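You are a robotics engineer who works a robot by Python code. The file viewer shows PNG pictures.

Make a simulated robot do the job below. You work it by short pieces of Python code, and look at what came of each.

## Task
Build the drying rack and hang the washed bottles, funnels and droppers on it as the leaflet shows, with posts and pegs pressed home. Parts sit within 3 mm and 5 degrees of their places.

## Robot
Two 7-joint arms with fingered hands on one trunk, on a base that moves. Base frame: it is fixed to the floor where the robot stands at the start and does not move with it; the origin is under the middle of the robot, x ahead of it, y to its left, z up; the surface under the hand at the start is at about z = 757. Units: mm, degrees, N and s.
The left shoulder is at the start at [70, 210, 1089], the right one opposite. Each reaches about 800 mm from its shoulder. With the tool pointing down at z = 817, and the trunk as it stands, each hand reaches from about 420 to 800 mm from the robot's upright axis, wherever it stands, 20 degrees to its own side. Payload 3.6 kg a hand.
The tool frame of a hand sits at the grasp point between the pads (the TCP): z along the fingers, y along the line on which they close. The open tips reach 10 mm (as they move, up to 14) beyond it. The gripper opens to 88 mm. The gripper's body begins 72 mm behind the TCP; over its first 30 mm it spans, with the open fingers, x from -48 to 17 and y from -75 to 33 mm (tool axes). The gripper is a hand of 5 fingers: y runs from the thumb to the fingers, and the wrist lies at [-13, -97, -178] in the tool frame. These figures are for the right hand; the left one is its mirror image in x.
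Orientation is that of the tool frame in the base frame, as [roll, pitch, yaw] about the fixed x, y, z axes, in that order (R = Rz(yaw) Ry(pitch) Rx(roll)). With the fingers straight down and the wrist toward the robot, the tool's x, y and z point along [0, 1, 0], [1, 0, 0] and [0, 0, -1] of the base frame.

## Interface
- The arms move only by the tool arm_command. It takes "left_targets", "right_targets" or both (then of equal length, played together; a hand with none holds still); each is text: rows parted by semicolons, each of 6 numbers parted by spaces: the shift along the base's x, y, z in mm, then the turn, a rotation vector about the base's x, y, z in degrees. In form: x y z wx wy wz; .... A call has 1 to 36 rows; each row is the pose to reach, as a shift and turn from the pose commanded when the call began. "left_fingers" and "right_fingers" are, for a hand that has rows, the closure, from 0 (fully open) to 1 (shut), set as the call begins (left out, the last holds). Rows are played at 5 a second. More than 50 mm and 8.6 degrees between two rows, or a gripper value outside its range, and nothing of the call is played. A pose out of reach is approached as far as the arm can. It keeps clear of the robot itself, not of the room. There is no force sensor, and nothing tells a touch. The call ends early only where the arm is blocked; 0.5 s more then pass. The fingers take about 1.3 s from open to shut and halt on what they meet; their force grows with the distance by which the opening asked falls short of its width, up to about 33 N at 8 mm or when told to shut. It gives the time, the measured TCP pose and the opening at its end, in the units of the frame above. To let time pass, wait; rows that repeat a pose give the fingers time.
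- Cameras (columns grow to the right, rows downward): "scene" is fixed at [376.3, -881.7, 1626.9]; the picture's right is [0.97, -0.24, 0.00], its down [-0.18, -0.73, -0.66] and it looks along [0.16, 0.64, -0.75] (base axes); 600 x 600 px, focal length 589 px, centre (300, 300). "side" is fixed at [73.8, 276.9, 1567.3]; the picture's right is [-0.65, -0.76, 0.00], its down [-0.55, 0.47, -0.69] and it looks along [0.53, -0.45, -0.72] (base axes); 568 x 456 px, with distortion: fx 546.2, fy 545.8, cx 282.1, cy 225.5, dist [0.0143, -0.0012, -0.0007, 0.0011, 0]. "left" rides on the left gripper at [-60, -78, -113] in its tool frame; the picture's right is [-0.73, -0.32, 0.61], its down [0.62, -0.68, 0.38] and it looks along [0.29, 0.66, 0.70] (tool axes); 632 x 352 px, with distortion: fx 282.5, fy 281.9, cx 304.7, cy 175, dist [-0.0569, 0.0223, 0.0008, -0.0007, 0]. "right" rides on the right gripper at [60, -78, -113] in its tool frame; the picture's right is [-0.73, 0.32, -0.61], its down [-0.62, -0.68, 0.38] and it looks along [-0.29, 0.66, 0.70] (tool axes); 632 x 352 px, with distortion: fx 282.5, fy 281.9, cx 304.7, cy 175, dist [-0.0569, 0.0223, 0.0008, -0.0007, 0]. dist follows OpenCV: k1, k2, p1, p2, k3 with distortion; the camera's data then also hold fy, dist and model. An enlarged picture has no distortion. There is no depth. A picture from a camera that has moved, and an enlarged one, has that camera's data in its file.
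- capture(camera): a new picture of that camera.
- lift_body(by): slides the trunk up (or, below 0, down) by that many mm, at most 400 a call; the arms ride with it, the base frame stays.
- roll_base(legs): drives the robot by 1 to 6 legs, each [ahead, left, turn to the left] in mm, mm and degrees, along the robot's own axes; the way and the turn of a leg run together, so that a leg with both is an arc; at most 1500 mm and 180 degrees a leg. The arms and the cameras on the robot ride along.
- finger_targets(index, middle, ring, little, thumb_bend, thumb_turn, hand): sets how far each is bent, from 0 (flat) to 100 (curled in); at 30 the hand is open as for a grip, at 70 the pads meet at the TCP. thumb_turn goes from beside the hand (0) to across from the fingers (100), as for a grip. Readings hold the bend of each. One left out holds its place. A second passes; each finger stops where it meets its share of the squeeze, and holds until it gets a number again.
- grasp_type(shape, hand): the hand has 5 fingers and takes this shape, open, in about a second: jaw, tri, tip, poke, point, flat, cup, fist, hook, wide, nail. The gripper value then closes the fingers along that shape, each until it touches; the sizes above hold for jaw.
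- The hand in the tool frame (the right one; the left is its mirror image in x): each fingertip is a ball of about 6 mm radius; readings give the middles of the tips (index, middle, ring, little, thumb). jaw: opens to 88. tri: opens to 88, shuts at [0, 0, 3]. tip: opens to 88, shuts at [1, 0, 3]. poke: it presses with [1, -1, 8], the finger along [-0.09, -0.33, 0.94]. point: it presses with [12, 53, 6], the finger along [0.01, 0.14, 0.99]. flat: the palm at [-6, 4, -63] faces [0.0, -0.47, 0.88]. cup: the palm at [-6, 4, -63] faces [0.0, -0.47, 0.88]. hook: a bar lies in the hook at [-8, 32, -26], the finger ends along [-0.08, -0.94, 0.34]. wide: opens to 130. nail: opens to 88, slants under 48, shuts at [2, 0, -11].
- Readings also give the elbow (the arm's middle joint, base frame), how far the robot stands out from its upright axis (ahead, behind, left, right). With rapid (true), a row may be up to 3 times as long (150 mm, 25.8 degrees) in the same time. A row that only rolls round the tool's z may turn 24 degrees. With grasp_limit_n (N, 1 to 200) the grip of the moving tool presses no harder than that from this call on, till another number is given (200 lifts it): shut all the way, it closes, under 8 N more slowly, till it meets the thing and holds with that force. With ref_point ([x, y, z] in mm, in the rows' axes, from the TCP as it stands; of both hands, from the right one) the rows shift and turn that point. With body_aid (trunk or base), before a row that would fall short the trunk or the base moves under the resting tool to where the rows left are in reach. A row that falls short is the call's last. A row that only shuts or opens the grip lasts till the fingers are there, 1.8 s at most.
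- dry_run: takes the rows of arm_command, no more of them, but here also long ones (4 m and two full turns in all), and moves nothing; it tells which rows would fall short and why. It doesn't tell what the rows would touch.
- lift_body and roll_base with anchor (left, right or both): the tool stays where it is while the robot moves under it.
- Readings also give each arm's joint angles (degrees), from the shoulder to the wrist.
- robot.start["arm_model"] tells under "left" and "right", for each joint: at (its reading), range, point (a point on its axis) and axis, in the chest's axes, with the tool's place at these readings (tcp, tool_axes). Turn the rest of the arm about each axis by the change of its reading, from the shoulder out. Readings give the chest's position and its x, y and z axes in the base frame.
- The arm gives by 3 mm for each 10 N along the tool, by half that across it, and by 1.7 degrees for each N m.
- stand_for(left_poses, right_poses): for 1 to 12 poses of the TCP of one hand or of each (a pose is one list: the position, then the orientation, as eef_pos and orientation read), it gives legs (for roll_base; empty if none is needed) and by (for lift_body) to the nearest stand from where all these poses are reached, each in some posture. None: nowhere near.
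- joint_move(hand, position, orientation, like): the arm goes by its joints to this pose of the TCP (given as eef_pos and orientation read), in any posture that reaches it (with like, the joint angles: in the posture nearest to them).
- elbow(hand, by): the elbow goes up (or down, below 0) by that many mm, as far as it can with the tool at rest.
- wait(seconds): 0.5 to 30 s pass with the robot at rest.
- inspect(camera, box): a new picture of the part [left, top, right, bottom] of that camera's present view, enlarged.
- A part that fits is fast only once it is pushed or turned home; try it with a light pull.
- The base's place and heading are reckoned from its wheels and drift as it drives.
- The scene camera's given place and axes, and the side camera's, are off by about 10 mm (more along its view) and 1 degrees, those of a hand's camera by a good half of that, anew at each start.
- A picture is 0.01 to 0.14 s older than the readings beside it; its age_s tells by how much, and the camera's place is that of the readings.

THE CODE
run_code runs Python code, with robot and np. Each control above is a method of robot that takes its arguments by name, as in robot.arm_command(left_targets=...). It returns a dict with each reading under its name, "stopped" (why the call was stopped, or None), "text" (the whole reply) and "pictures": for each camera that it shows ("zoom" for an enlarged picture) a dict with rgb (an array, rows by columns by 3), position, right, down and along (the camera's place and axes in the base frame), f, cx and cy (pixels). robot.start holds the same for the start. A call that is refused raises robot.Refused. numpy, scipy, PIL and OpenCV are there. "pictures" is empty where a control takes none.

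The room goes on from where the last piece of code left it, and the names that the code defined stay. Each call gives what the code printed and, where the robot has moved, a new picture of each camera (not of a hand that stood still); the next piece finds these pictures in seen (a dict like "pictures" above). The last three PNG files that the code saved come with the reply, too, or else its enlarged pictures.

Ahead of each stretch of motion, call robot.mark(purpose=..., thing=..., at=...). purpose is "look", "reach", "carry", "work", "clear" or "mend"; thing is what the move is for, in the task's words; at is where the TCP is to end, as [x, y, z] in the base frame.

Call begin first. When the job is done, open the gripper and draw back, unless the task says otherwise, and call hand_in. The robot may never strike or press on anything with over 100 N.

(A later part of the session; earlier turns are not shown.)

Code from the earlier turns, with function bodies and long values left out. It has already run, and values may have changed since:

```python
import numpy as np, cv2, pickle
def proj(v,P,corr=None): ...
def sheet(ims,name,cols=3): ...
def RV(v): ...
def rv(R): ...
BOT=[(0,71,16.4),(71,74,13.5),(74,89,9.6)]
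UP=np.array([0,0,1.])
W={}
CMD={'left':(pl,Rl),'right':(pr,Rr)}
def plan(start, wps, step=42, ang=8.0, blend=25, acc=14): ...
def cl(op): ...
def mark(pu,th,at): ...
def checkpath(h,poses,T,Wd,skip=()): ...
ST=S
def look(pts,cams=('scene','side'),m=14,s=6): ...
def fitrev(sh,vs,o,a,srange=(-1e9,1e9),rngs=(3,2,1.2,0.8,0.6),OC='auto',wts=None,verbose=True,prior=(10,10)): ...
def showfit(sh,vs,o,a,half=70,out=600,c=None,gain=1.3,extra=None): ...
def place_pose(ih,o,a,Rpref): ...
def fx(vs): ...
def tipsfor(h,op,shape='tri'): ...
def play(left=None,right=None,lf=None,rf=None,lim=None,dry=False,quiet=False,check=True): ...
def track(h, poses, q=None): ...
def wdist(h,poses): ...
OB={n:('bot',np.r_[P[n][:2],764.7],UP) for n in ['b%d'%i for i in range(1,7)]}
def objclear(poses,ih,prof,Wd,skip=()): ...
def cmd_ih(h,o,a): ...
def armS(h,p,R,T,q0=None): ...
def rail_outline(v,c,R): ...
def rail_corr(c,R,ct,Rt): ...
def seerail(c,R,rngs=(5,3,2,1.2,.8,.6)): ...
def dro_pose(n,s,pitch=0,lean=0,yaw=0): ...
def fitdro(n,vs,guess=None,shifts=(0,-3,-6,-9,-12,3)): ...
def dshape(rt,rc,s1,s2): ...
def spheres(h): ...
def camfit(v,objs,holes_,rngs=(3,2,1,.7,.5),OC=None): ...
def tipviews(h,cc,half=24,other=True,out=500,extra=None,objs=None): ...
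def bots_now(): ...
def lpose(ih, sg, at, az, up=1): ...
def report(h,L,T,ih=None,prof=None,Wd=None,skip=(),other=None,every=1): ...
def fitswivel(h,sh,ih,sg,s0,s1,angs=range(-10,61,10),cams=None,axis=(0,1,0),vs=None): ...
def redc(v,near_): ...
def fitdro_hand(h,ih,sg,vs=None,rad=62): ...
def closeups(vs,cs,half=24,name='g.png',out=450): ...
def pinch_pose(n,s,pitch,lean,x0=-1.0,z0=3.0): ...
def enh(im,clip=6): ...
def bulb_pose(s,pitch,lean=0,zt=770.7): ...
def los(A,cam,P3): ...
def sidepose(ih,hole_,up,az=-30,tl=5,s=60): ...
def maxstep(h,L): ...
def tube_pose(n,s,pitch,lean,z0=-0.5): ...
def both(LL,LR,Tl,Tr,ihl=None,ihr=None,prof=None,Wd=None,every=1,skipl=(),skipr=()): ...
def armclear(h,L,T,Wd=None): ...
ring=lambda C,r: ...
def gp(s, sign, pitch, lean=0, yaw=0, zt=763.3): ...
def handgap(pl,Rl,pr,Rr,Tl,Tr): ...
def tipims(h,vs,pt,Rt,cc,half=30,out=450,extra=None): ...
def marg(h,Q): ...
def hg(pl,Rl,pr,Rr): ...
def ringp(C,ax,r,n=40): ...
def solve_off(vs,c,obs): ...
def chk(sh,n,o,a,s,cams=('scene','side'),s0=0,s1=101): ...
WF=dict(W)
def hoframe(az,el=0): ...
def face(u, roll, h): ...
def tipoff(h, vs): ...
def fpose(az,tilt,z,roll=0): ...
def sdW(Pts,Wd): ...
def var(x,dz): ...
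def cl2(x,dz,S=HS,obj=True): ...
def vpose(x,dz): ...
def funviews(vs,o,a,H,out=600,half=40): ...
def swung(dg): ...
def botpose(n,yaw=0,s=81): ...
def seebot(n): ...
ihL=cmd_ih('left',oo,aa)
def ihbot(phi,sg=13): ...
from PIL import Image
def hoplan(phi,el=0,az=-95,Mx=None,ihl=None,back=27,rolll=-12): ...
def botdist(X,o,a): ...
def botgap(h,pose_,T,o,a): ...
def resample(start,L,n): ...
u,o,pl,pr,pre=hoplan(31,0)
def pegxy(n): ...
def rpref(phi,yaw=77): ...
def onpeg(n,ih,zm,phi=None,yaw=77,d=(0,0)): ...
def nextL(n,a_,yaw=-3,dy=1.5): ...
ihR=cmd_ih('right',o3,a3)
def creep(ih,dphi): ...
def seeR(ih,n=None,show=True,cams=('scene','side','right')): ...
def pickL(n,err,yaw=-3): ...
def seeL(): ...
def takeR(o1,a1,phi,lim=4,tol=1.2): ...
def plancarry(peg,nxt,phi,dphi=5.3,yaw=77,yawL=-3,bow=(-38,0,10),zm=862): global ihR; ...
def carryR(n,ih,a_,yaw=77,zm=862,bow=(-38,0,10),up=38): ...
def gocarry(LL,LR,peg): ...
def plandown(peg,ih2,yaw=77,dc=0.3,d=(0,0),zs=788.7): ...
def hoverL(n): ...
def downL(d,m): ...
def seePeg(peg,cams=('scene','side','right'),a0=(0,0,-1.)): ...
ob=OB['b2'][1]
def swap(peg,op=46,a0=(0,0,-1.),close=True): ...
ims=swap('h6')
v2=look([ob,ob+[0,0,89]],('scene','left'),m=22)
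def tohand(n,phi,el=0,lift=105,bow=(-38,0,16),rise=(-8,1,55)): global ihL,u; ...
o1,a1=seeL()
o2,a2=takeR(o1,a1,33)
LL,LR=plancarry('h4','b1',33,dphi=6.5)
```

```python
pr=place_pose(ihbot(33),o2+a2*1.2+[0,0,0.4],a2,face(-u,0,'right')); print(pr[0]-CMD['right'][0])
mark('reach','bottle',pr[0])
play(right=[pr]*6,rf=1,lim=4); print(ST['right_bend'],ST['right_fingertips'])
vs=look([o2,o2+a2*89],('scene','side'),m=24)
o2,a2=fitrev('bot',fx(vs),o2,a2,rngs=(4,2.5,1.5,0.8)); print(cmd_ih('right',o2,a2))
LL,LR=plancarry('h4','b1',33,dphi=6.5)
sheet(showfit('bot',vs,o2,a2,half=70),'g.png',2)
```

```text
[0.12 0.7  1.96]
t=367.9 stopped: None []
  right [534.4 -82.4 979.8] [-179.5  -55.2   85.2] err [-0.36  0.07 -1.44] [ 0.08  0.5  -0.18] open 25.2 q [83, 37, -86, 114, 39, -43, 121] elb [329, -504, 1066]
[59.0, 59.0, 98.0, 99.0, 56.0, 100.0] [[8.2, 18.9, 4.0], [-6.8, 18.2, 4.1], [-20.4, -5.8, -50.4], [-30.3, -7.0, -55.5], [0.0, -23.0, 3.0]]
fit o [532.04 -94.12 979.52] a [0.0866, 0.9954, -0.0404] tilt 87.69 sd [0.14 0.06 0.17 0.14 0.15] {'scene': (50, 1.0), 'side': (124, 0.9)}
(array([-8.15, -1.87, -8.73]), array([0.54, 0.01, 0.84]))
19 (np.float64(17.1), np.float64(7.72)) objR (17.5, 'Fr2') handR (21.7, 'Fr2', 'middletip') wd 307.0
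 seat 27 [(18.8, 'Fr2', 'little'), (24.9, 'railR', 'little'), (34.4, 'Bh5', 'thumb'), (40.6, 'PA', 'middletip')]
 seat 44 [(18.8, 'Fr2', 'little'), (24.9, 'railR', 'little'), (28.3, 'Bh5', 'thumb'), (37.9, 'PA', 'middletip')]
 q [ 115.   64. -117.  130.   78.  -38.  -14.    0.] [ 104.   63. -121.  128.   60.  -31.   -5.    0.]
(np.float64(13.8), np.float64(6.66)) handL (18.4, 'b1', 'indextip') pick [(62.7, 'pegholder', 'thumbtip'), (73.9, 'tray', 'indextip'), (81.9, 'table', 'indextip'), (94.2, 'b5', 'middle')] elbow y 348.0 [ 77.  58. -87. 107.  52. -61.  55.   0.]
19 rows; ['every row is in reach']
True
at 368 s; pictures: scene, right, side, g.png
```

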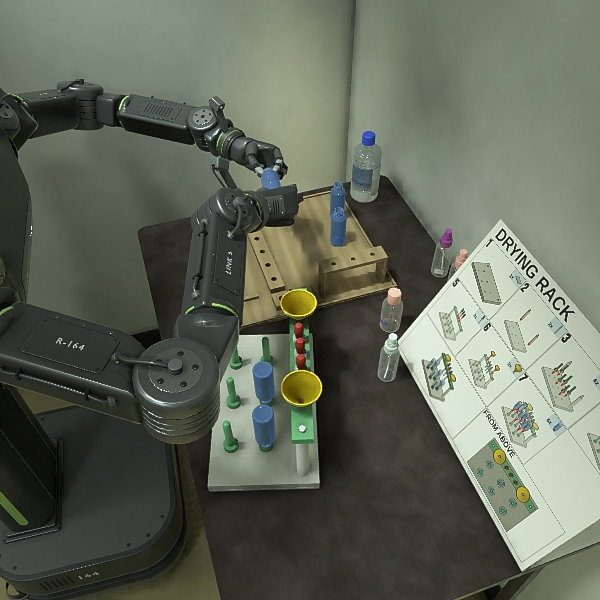

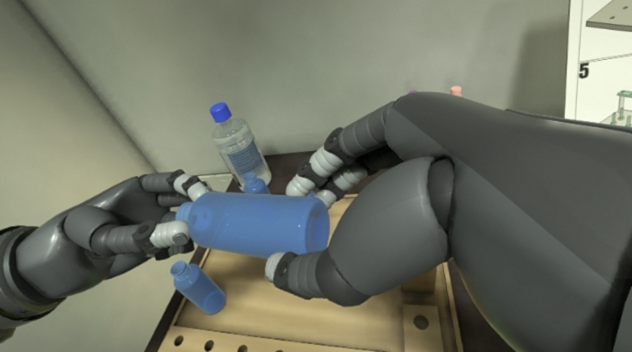

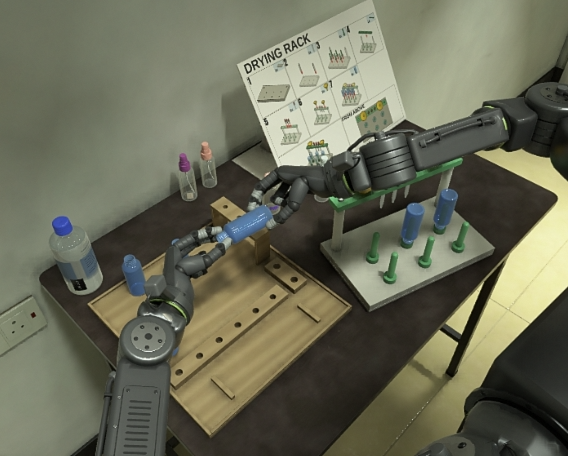

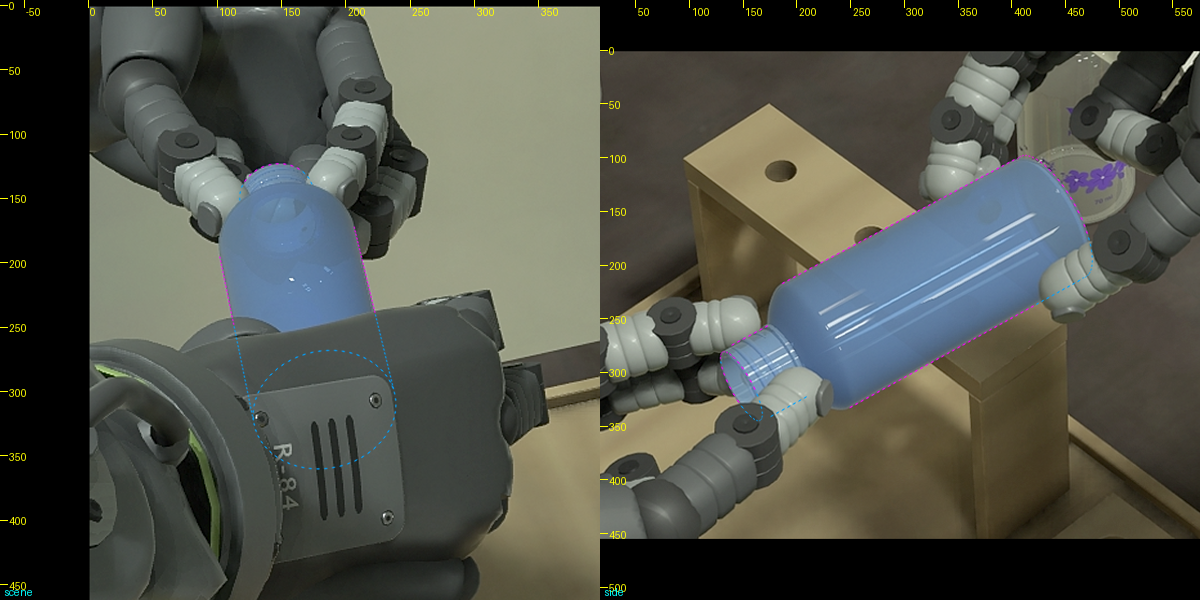

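```python
ih2,o4,a4,vs=gocarry(LL,LR,'h4')
print(ST['stands out'])
ims=showfit('bot',vs,o4,a4,half=70)
LR,ih3=plandown('h4',ih2)
ims2,err=hoverL('b1'); sheet(ims+[im.resize(ims[0].size) if hasattr(im,'resize') and not isinstance(im,np.ndarray) else im for im in ims2],'g.png',3)
```

```text
t=369.6 stopped: None []
  left [540.6  -7.2 976.2] [ -70.8   77.4 -163.9] err [-0.79 -0.25  0.13] [-0.16 -0.14  0.33] open 32.1 q [41, 59, -50, 105, 141, -20, 27] elb [201, 329, 976]
fit o [531.92 -94.57 979.67] a [0.0676, 0.997, -0.0366] tilt 87.90 sd [0.13 0.06 0.16 0.11 0.13] {'scene': (56, 1.0), 'side': (127, 0.92)}
(array([-8.29, -1.95, -9.19]), array([ 0.54, -0.01,  0.84])) phi 32.73966388549657 [59.0, 59.0, 100.0, 100.0, 55.0, 100.0]
t=374.4 stopped: None []
  left [561.3 105.  880.3] [-179.8   -0.3   86.8] err [-0.1  -0.73  1.2 ] [ 0.31  0.18 -0.2 ] open 33.0 q [78, 59, -82, 108, 55, -65, 53] elb [251, 325, 1065]
  right [ 464.  -286.9  941. ] [-179.7   26.2  166.9] err [-0.39 -0.12  0.49] [-0.19  0.35 -0.23] open 26.7 q [113, 64, -114, 130, 78, -40, -14] elb [216, -610, 1145]
fit o [ 465.01 -290.93  951.67] a [-0.029, 0.0148, -0.9995] tilt 1.87 sd [0.05 0.08 0.08 0.06 0.08] {'scene': (118, 0.79), 'side': (93, 0.97)}
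 score 0.86
(array([-6.36, -3.9 , -9.3 ]), array([0.47, 0.01, 0.88])) phi 28.3 mouth [ 462.44 -289.61  862.72] off [-3.52 -0.11] [59.0, 60.0, 100.0, 100.0, 55.0, 100.0]
[614.0, 267.0, 526.0, 545.0]
8 [[-0.8, -0.1, 858.5], [0.0, 0.0, 851.3], [0.0, 0.0, 842.6], [0.0, 0.0, 830.7], [0.0, 0.0, 815.2], [0.0, 0.0, 800.2], [0.0, 0.0, 793.2], [0.0, 0.0, 788.7]]
hand (13.3, 'Fr2', 'little') open (13.3, 'Fr2', 'little') obj (12.3, 'Fr2')
loc [-0.69 -2.35  1.72 -0.01 -0.04  0.26] n 486 inl 0.93 true-cmd [-0.79 -3.08  2.92]
neck in true tool [ 2.14  0.77 36.33]
at 374 s; pictures: scene, right, left, side, g.png
```

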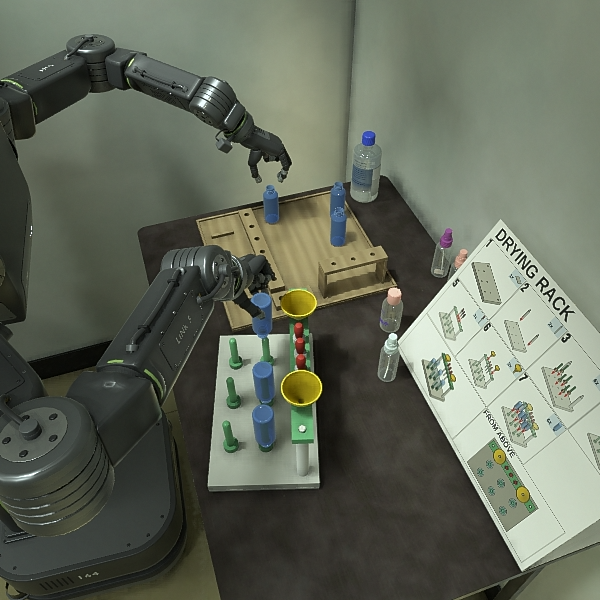

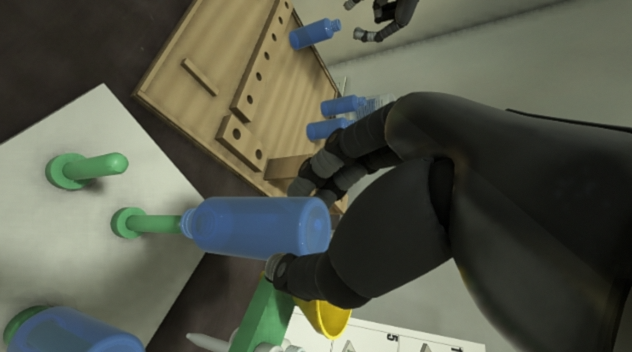

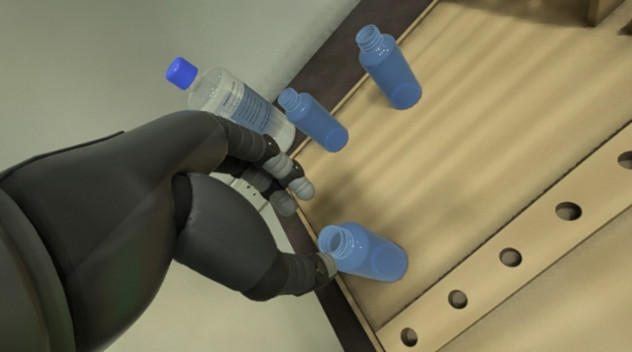

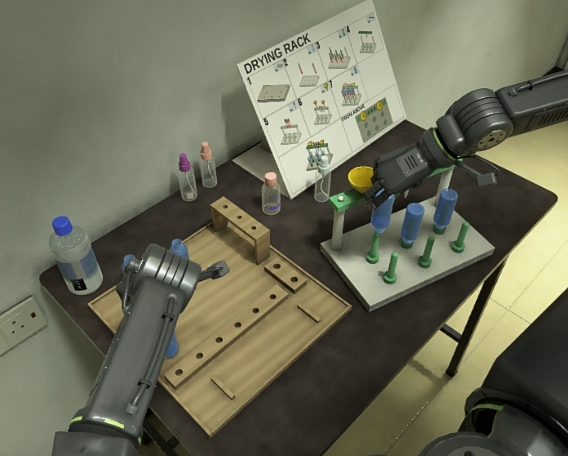

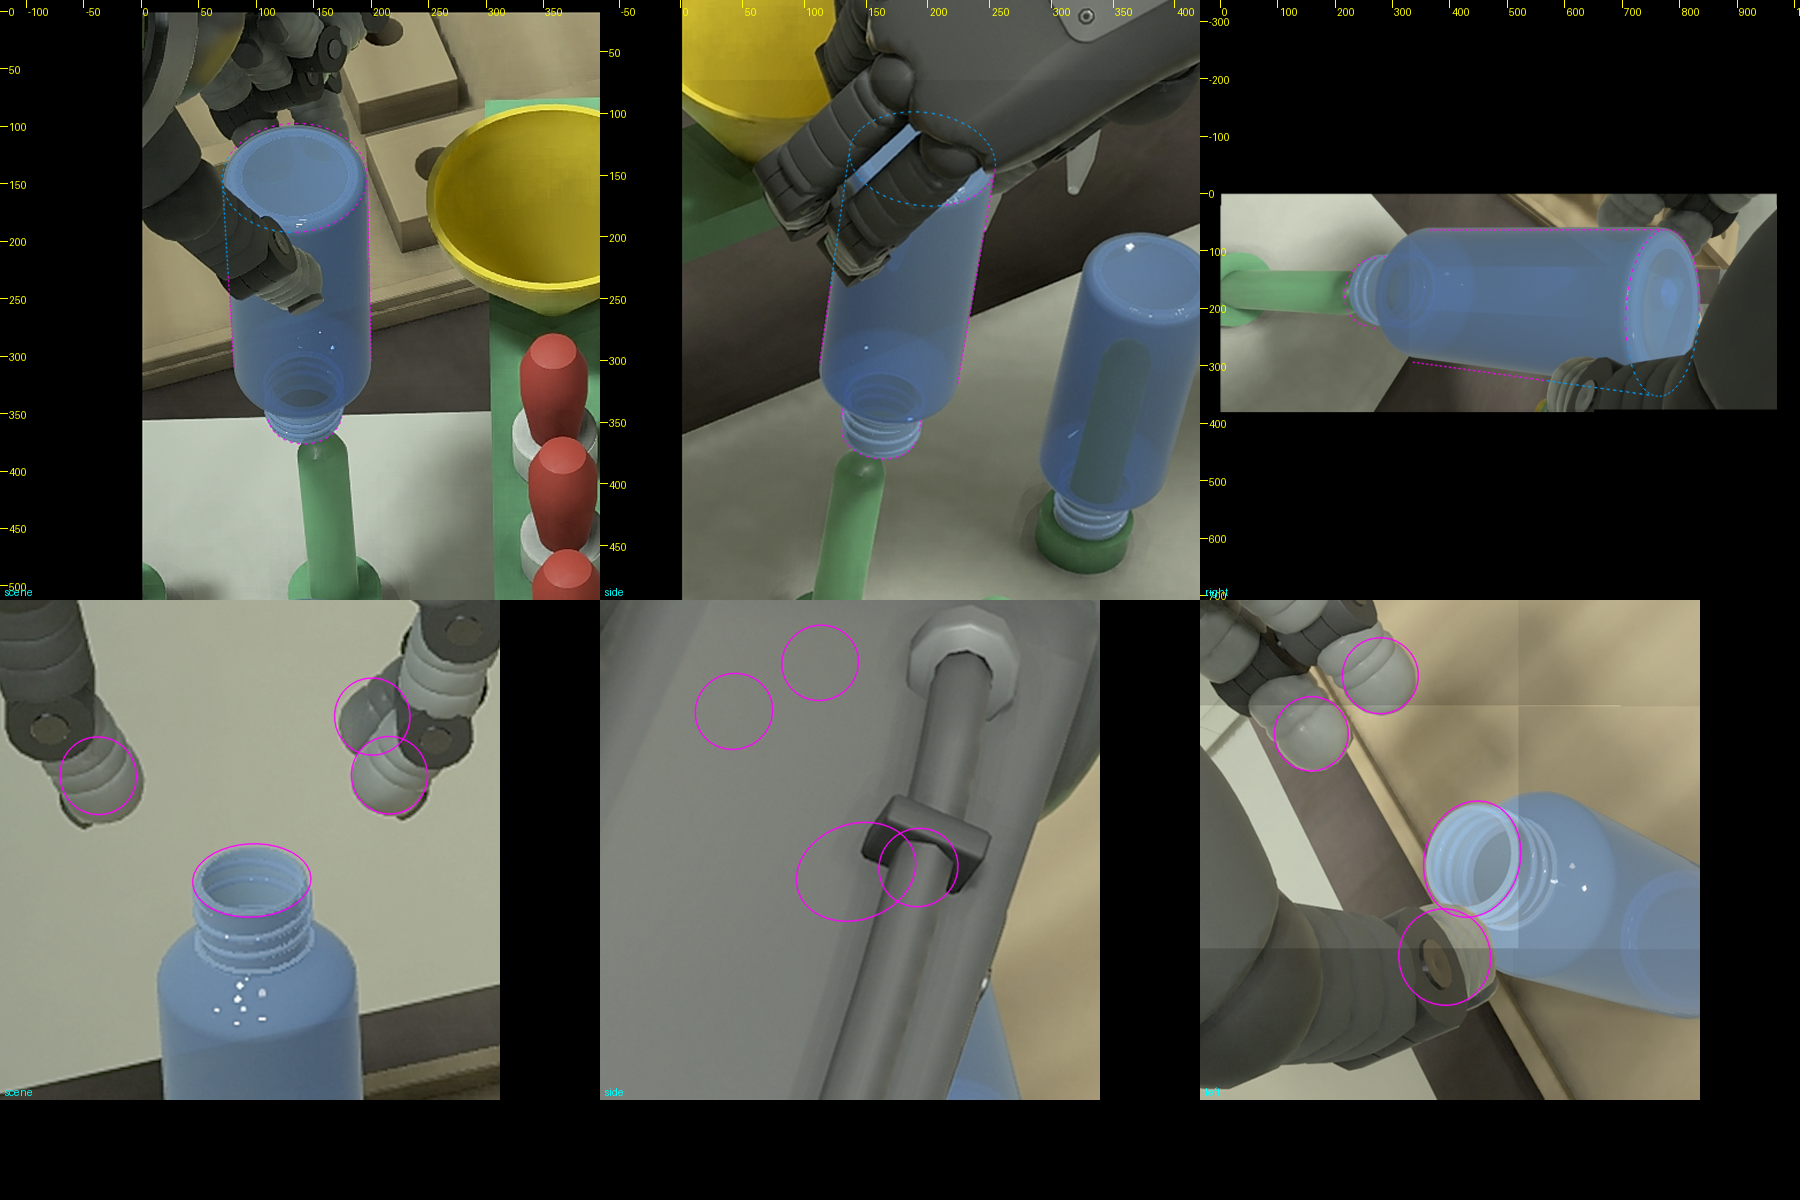

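```python
def plandown(peg,ih2,yaw=77,dc=0.3,d=(0,0),zs=788.7,axis=None,dz=(0,0)):
    ih3=creep(ih2,dc); A1=onpeg(peg,ih3,858,yaw=yaw,d=d); A2=onpeg(peg,ih3,840,yaw=yaw,d=d); S=onpeg(peg,ih3,zs,yaw=yaw,d=dz)
    LR=plan(CMD['right'],[(A1[0],A1[1],5,2),(A2[0],A2[1],8,2),(S[0]+[0,0,7],S[1],16,2),(S[0],S[1],5)],ang=7.8)
    print(len(LR),[((p+R@ih3[0]+R@ih3[1]*89)-np.r_[pegxy(peg),0]).round(1).tolist() for p,R in LR])
    print('hand',checkpath('right',LR,tipsfor('right',27),W,(peg,))[0],'open',checkpath('right',LR,tipsfor('right',46),W,(peg,))[0],'obj',objclear(LR,ih3,BOT,W,(peg,'plate'))[:2])
    return LR,ih3
LR,ih3=plandown('h4',ih2)
LL=downL([0.8,-0.1],len(LR)); LL=[(p-[0,0,0.7*(i+1)/len(LL)],R) for i,(p,R) in enumerate(LL)]
mark('carry','bottle',LR[-1][0])
play(left=LL,right=LR)
def checkdown(peg,n,a0=(0,0,-1.)):
    global ob
    ims=seePeg(peg,a0=a0); print(ST['right_bend'])
    if n:
        v2,pt,Rt=seebot(n); ob=OB[n][1]; print('neck in true tool',Rt.T@(ob+[0,0,81]-pt))
        ims=ims+tipims('left',v2,pt,Rt,ob+[0,0,85],half=35,out=600,extra=lambda v:[proj(v,ringp(ob+[0,0,89],UP,9.5))])
    sheet(ims,'g.png',3)
checkdown('h4','b1')
```

```text
9 [[-1.4, -0.1, 860.1], [-0.0, -0.0, 856.7], [0.0, 0.0, 849.1], [0.0, 0.0, 841.5], [0.0, 0.0, 829.7], [0.0, 0.0, 814.5], [0.0, 0.0, 799.8], [0.0, 0.0, 793.1], [0.0, 0.0, 788.7]]
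hand (13.3, 'Fr2', 'little') open (13.3, 'Fr2', 'little') obj (12.3, 'Fr2')
t=376.7 stopped: None []
  left [562.1 104.5 849. ] [-179.8   -0.3   86.8] err [-0.1  -1.13  0.9 ] [ 0.31  0.18 -0.2 ] open 33.0 q [76, 58, -85, 107, 51, -62, 55] elb [255, 322, 1056]
  right [ 465.3 -285.   867.3] [-179.7   27.8  166.9] err [-0.37  0.53  0.83] [ 0.23  0.16 -0.24] open 27.0 q [102, 63, -118, 129, 56, -34, -3] elb [228, -605, 1120]
fit o [ 466.97 -288.99  877.66] a [-0.0219, 0.0067, -0.9997] tilt 1.31 sd [0.06 0.11 0.12 0.07 0.13] {'scene': (111, 0.95), 'side': (72, 0.9)}
mouth off [-0.94  1.11 -0.62] top off [1.01 0.51]
[59.0, 59.0, 99.0, 100.0, 55.0, 100.0]
loc [-0.78 -1.98  0.87 -0.03 -0.1   0.39] n 462 inl 0.93 true-cmd [-0.87 -3.12  1.77]
neck in true tool [ 2.4  -0.04  4.18]
at 377 s; pictures: scene, right, left, side, g.png
```

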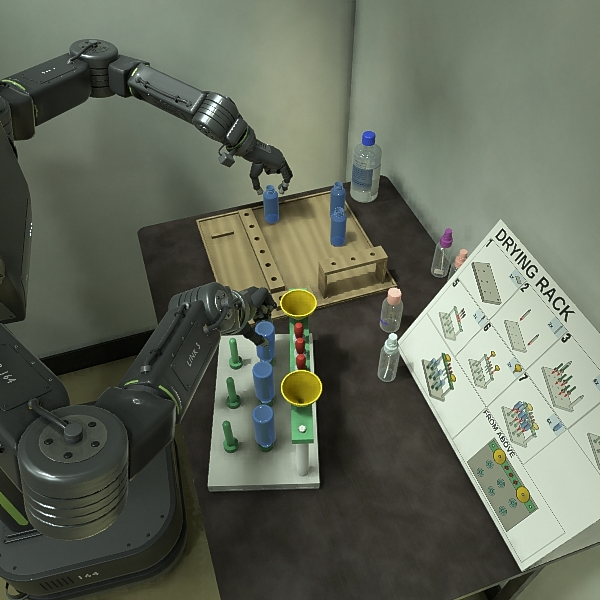

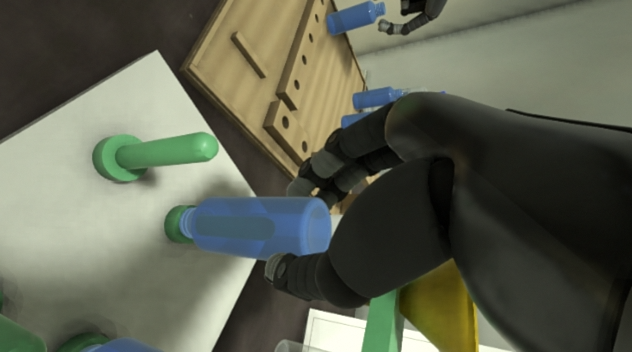

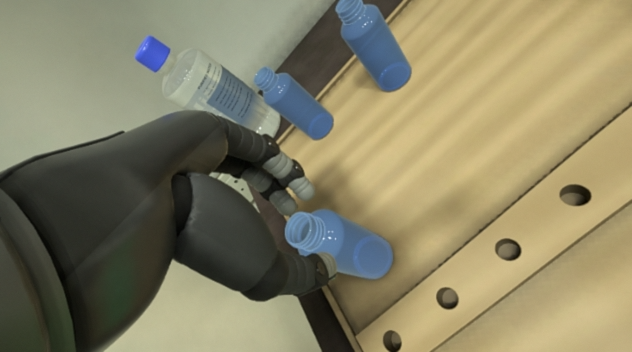

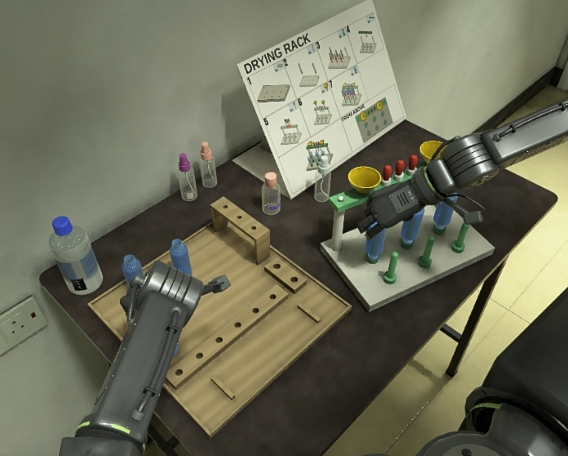

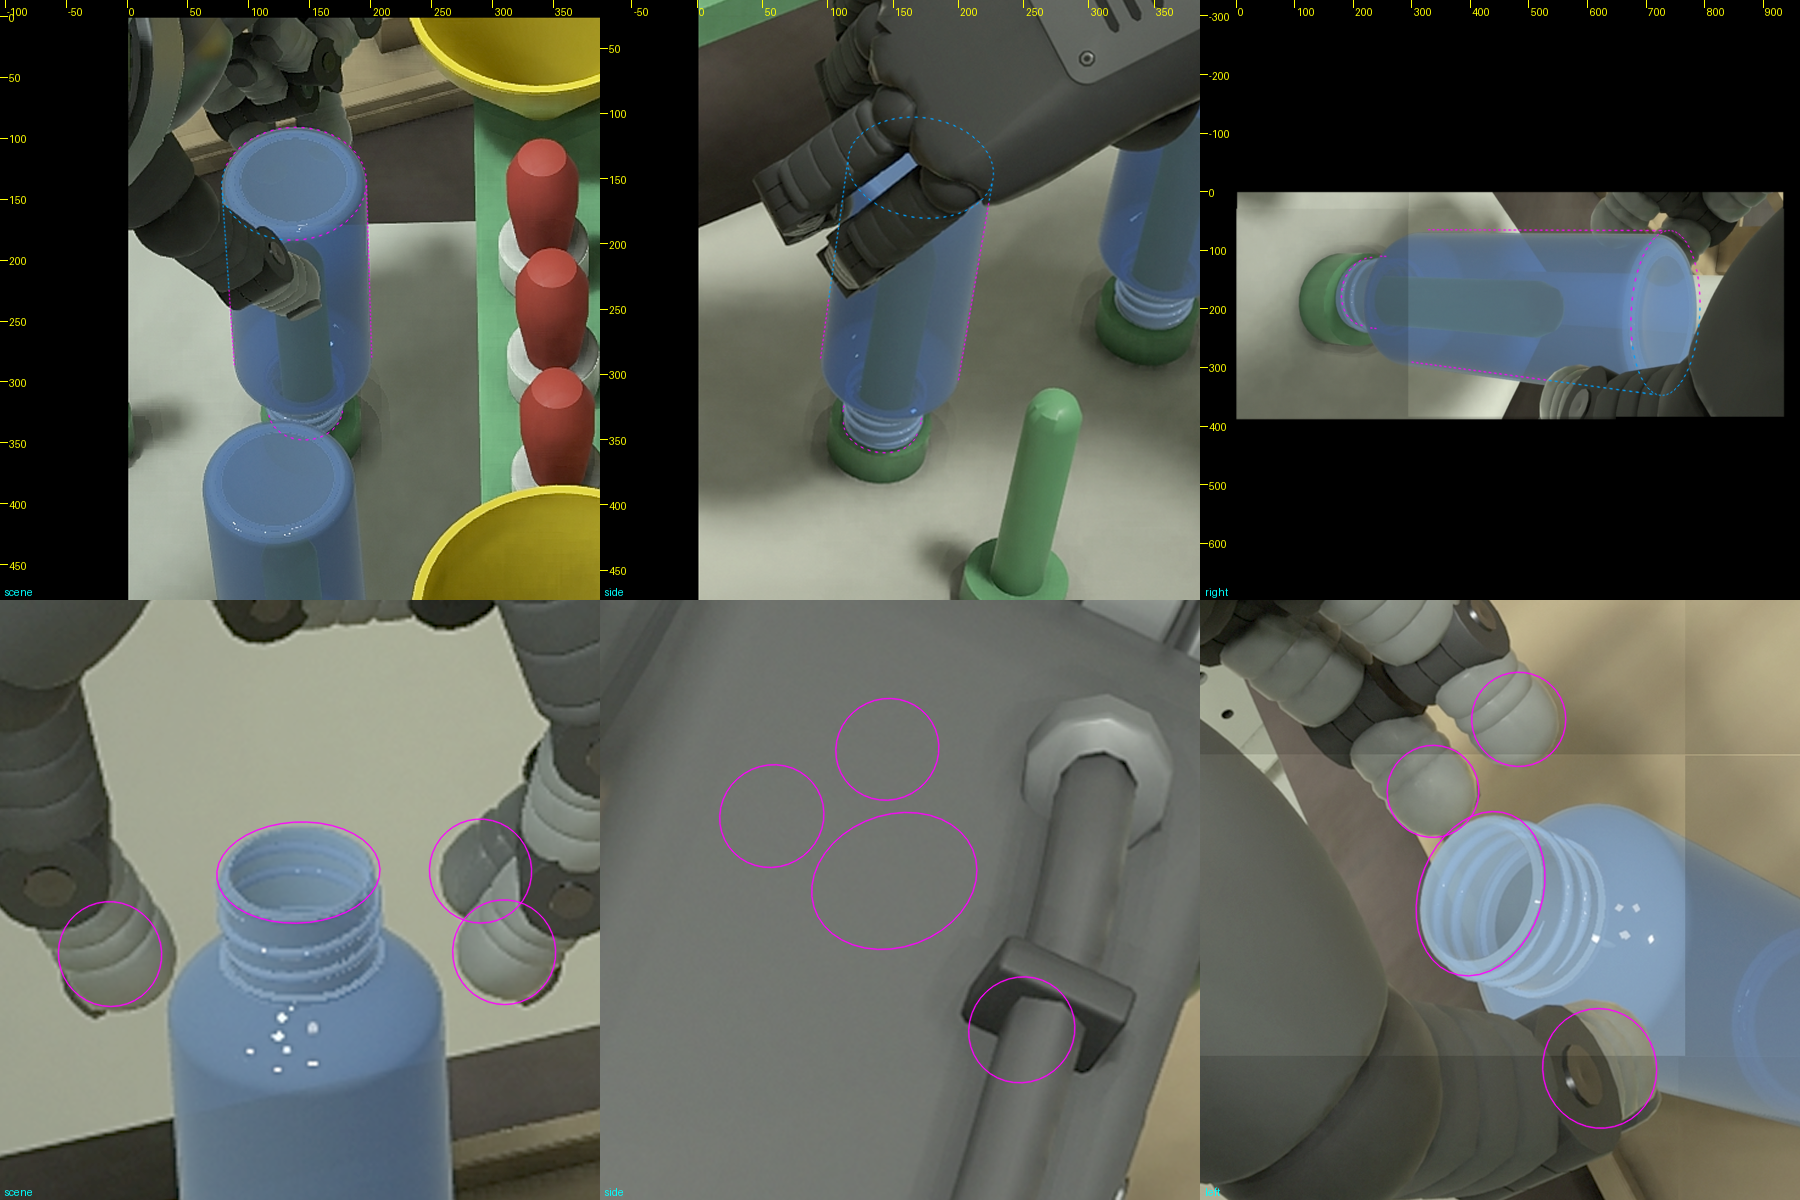

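```python
ims=swap('h4')
v2=look([ob,ob+[0,0,89]],('scene','left'),m=22)
sheet(ims+showfit('bot',v2,ob,UP,half=60),'g.png',3)
for el in (6,12):
    LL,LR=tohand('b1',0,el=el)
    print(track('left',LL)[-1].round(0),track('right',LR)[-1].round(0),checkpath('right',LR[-3:],tipsfor('right',46),W,())[0])
```

```text
t=378.6 stopped: None []
  left [562.1 104.2 849.3] [-179.9   -0.3   86.8] err [-0.1  -1.43  1.2 ] [ 0.3   0.08 -0.2 ] open 10.9 q [76, 58, -85, 107, 51, -62, 55] elb [255, 322, 1056]
  right [ 465.1 -285.3  866.9] [-179.7   27.8  166.9] err [-0.57  0.23  0.43] [ 0.23  0.16 -0.24] open 45.4 q [102, 63, -118, 129, 56, -34, -3] elb [228, -605, 1120]
[68.0, 65.0, 97.0, 98.0, 62.0, 100.0] [[-7.0, 6.9, 4.1], [6.4, 11.8, 3.0], [21.9, -6.5, -49.8], [30.9, -6.7, -53.7], [-0.1, -16.3, 2.1]] 45.4
fit o [ 464.89 -288.71  878.26] a [0.0022, 0.0016, -1.0] tilt 0.15 sd [0.05 0.1  0.14 0.06 0.1 ] {'scene': (104, 0.75), 'side': (71, 0.9)}
mouth off [-0.87  0.94 -0.04] top off [-1.07  0.8 ]
23 (np.float64(26.4), np.float64(6.22)) (np.float64(21.1), np.float64(7.51)) objL (39.1, 'pegholder') handL (72.0, 'pegholder', 'thumbtip')
handR [(2.9, 'Bh4'), (3.2, 'Bh4'), (13.1, 'Bh4'), (30.8, 'Fr2'), (35.0, 'Fr2'), (38.4, 'Fr2'), (41.9, 'Fr2'), (44.8, 'Fr2'), (47.4, 'Fr2'), (50.2, 'Fr2'), (53.2, 'Fr2'), (54.8, 'Fr2'), (55.3, 'Fr2'), (55.6, 'Fr2')]
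bottle-right 12.0
elbow y 345.0 wd 298.0
23 rows; ['every row is in reach']
[ 34.  54. -44. 101. 147. -23.  20.   0.] [ 40.  36. -51. 114.  31. -25. 110.   0.] (28.6, 'Fr2', 'wrist')
22 (np.float64(28.3), np.float64(6.77)) (np.float64(20.9), np.float64(7.66)) objL (45.3, 'pegholder') handL (72.6, 'pegholder', 'thumbtip')
handR [(2.9, 'Bh4'), (3.3, 'Bh4'), (14.2, 'Bh4'), (31.3, 'Fr2'), (35.7, 'Fr2'), (39.7, 'Fr2'), (43.9, 'Fr2'), (47.4, 'Fr2'), (50.7, 'Fr2'), (54.3, 'Fr2'), (57.3, 'Fr2'), (58.8, 'Fr2'), (59.2, 'Fr2'), (60.3, 'Fr2')]
bottle-right 12.0
elbow y 345.0 wd 298.0
22 rows; ['every row is in reach']
[ 29.  50. -39.  99. 153. -25.  14.   0.] [ 50.  40. -60. 115.  28. -28. 118.   0.] (41.5, 'Fr2', 'wrist')
at 379 s; pictures: scene, right, left, side, g.png
```

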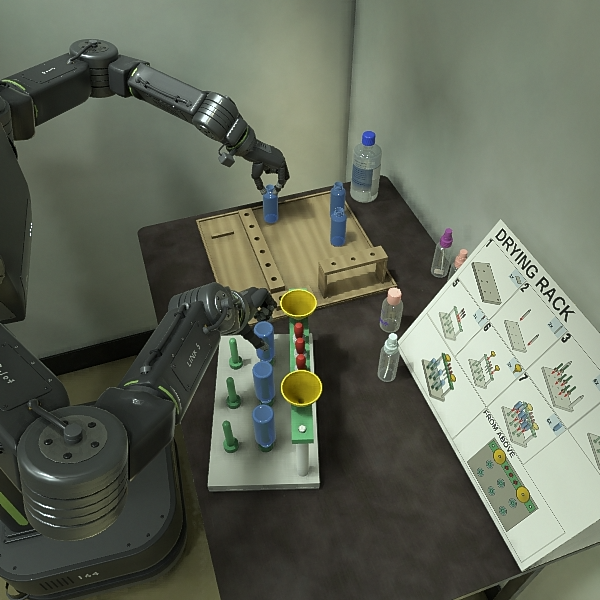

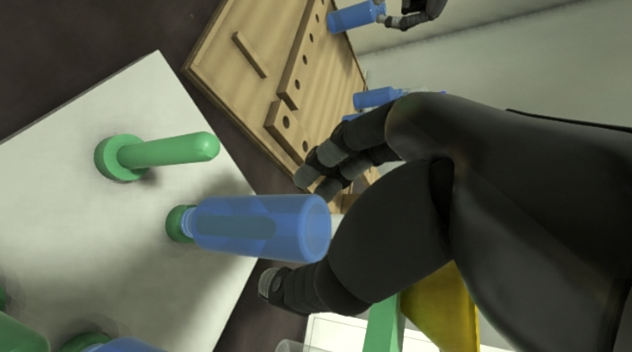

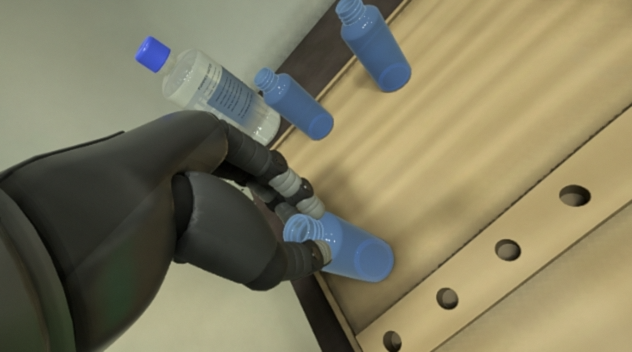

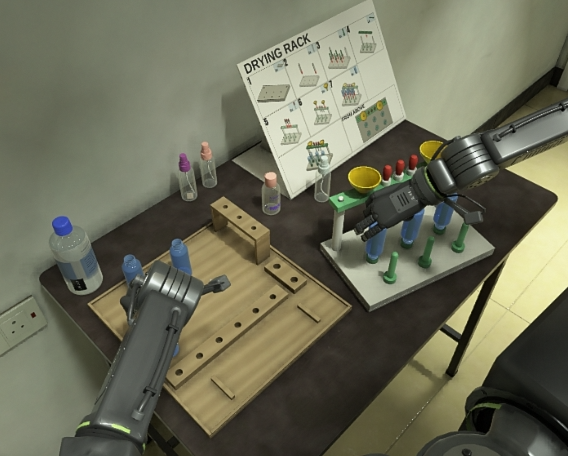

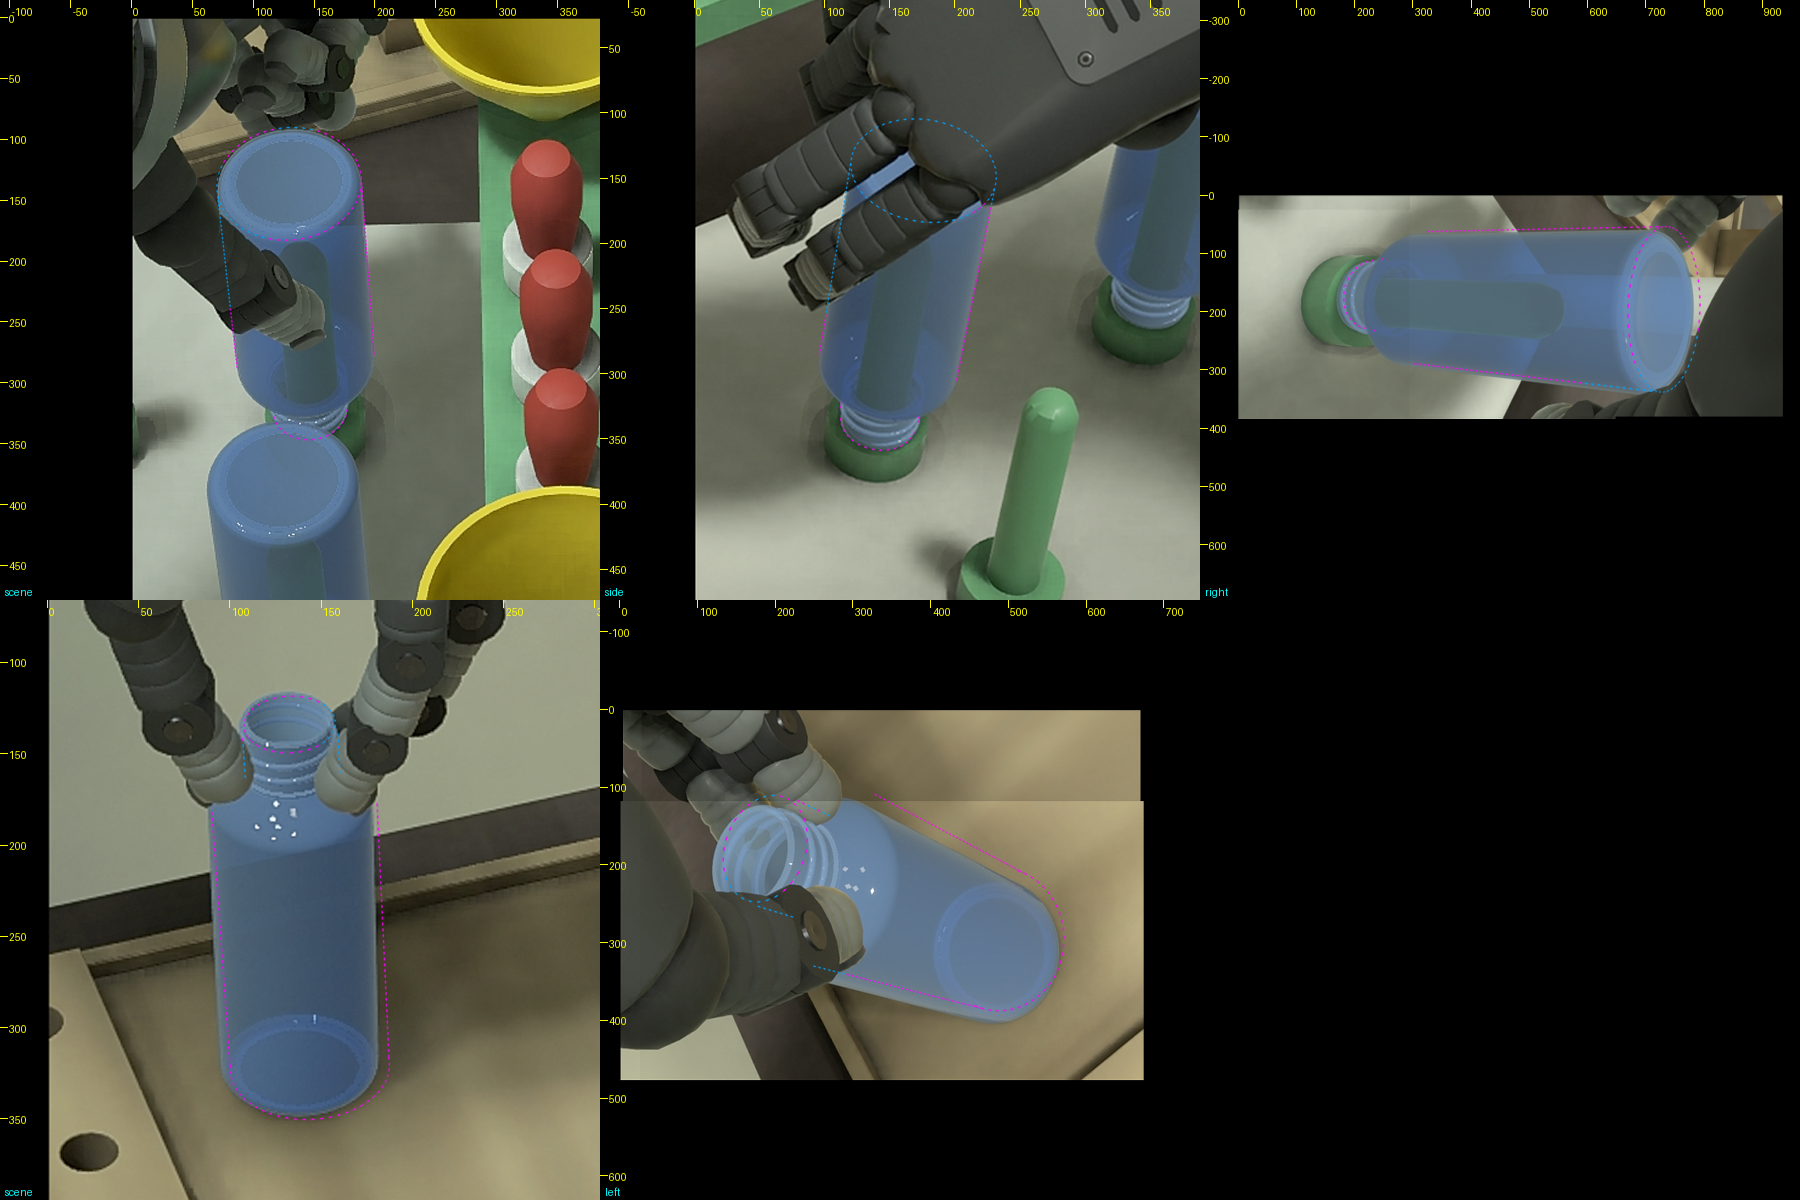

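```python
r=robot.capture(camera='left'); print({k:r.get(k) for k in ('left_bend','left_fingertips','time')})
v2,pt,Rt=seebot('b1') if 'b1' in OB else (None,None,None)
if v2 is None:
    OB['b1']=('bot',ob,np.array([0,0,1.])); v2,pt,Rt=seebot('b1'); OB.pop('b1')
oo,aa=fitrev('bot',v2,ob,UP.astype(float)); print('neck in true tool',Rt.T@(oo+aa*81-pt),'moved',oo+aa*81-ob-[0,0,81])
sheet(tipims('left',{k:v2[k] for k in ('scene','left')},pt,Rt,ob+[0,0,85],half=28,out=800,extra=lambda v:[proj(v,ringp(oo+aa*89,aa,9.5))]),'g.png',2)
```

```text
{'left_bend': None, 'left_fingertips': None, 'time': None}
loc [-0.72 -3.34  0.92  0.01 -0.02  0.92] n 415 inl 0.83 true-cmd [-0.82 -4.77  2.12]
fit o [559.23 104.52 766.53] a [0.0164, -0.0056, 0.9999] tilt 0.99 sd [0.06 0.1  0.1  0.08 0.1 ] {'scene': (142, 0.91), 'left': (131, 0.79)}
neck in true tool [ 3.15 -0.95  2.72] moved [-0.84 -0.87  1.82]
at 379 s; pictures: g.png
```

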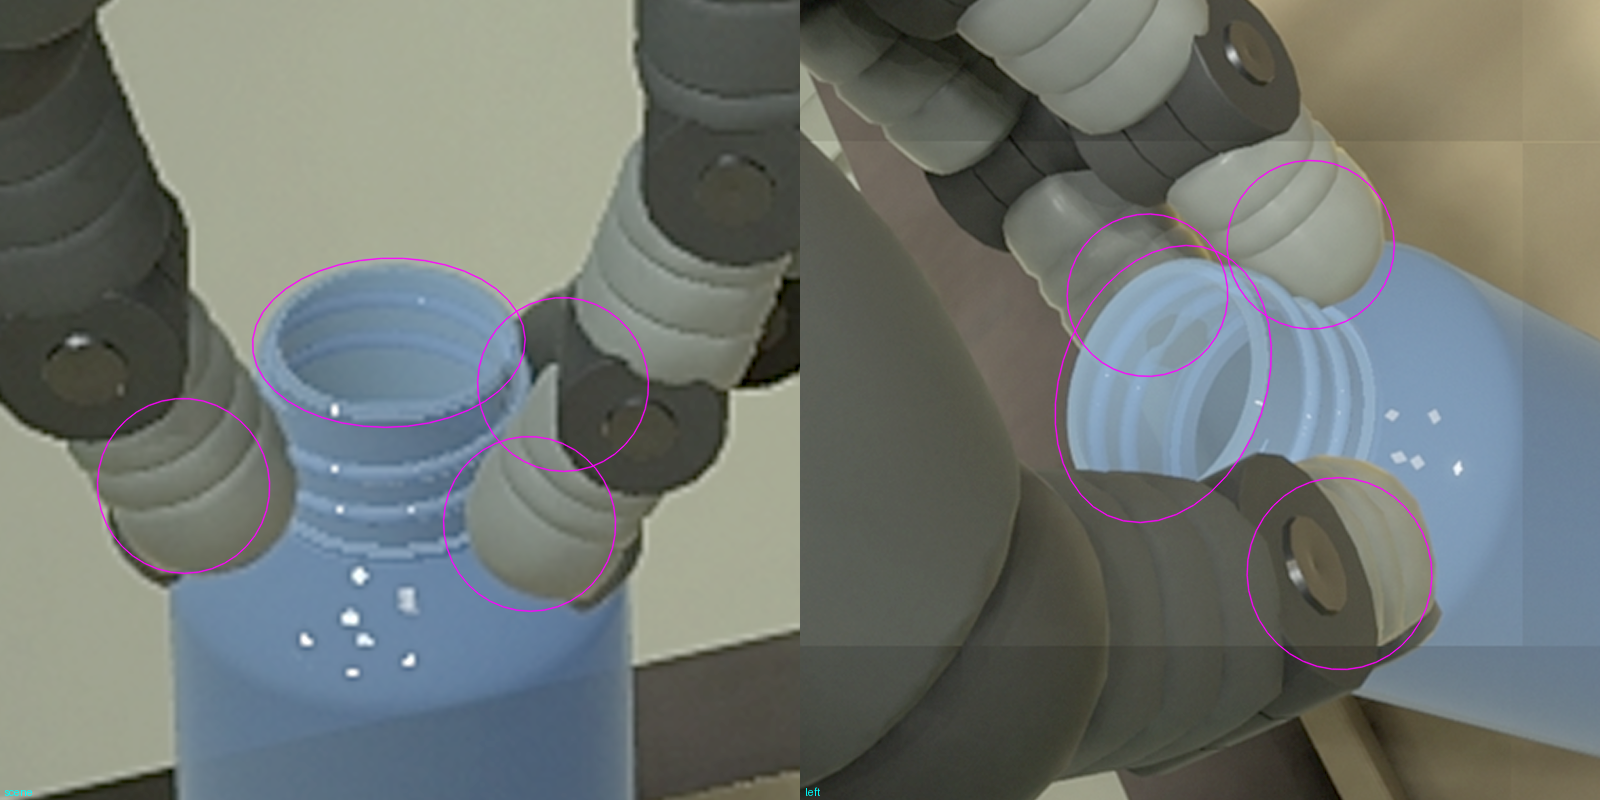

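```python
pL,RL=CMD['left']; q=(pL+[-0.8,2.5,-0.3],RL)
mark('mend','bottle',q[0])
play(left=[(pL,RL),(pL,RL),q,q],lf=cl(26))
OB['b1']=('bot',ob,np.array([0,0,1.]))
vv=look([ob,ob+[0,0,89]],('scene','side'),m=22)
oo,aa=fitrev('bot',{'scene':vv['scene']},ob,UP.astype(float),prior=(1,1)); print(oo-ob)
v2,pt,Rt=seebot('b1'); print('neck in true tool',Rt.T@(ob+[0,0,81]-pt)); OB.pop('b1')
sheet(tipims('left',{k:v2[k] for k in ('scene','left')},pt,Rt,ob+[0,0,85],half=35,out=600,extra=lambda v:[proj(v,ringp(ob+[0,0,89],UP,9.5))]),'g.png',2)
```

```text
t=380.4 stopped: None []
  left [561.3 108.6 847. ] [-179.9   -0.2   86.7] err [-0.1   0.47 -0.8 ] [ 0.21  0.09 -0.3 ] open 25.2 q [75, 59, -85, 107, 51, -61, 54] elb [250, 323, 1057]
fit o [559.92 107.82 764.14] a [-0.0042, -0.0139, 0.9999] tilt 0.83 sd [0.22 1.19 1.06 0.07 0.17] {'scene': (164, 0.93)}
[-1.48  2.89 -0.56]
loc [-1.04 -3.59  0.86 -0.04  0.15  1.24] n 399 inl 0.86 true-cmd [-1.14 -3.13  0.06]
neck in true tool [-0.04  1.15  2.15]
at 380 s; pictures: scene, left, side, g.png
```

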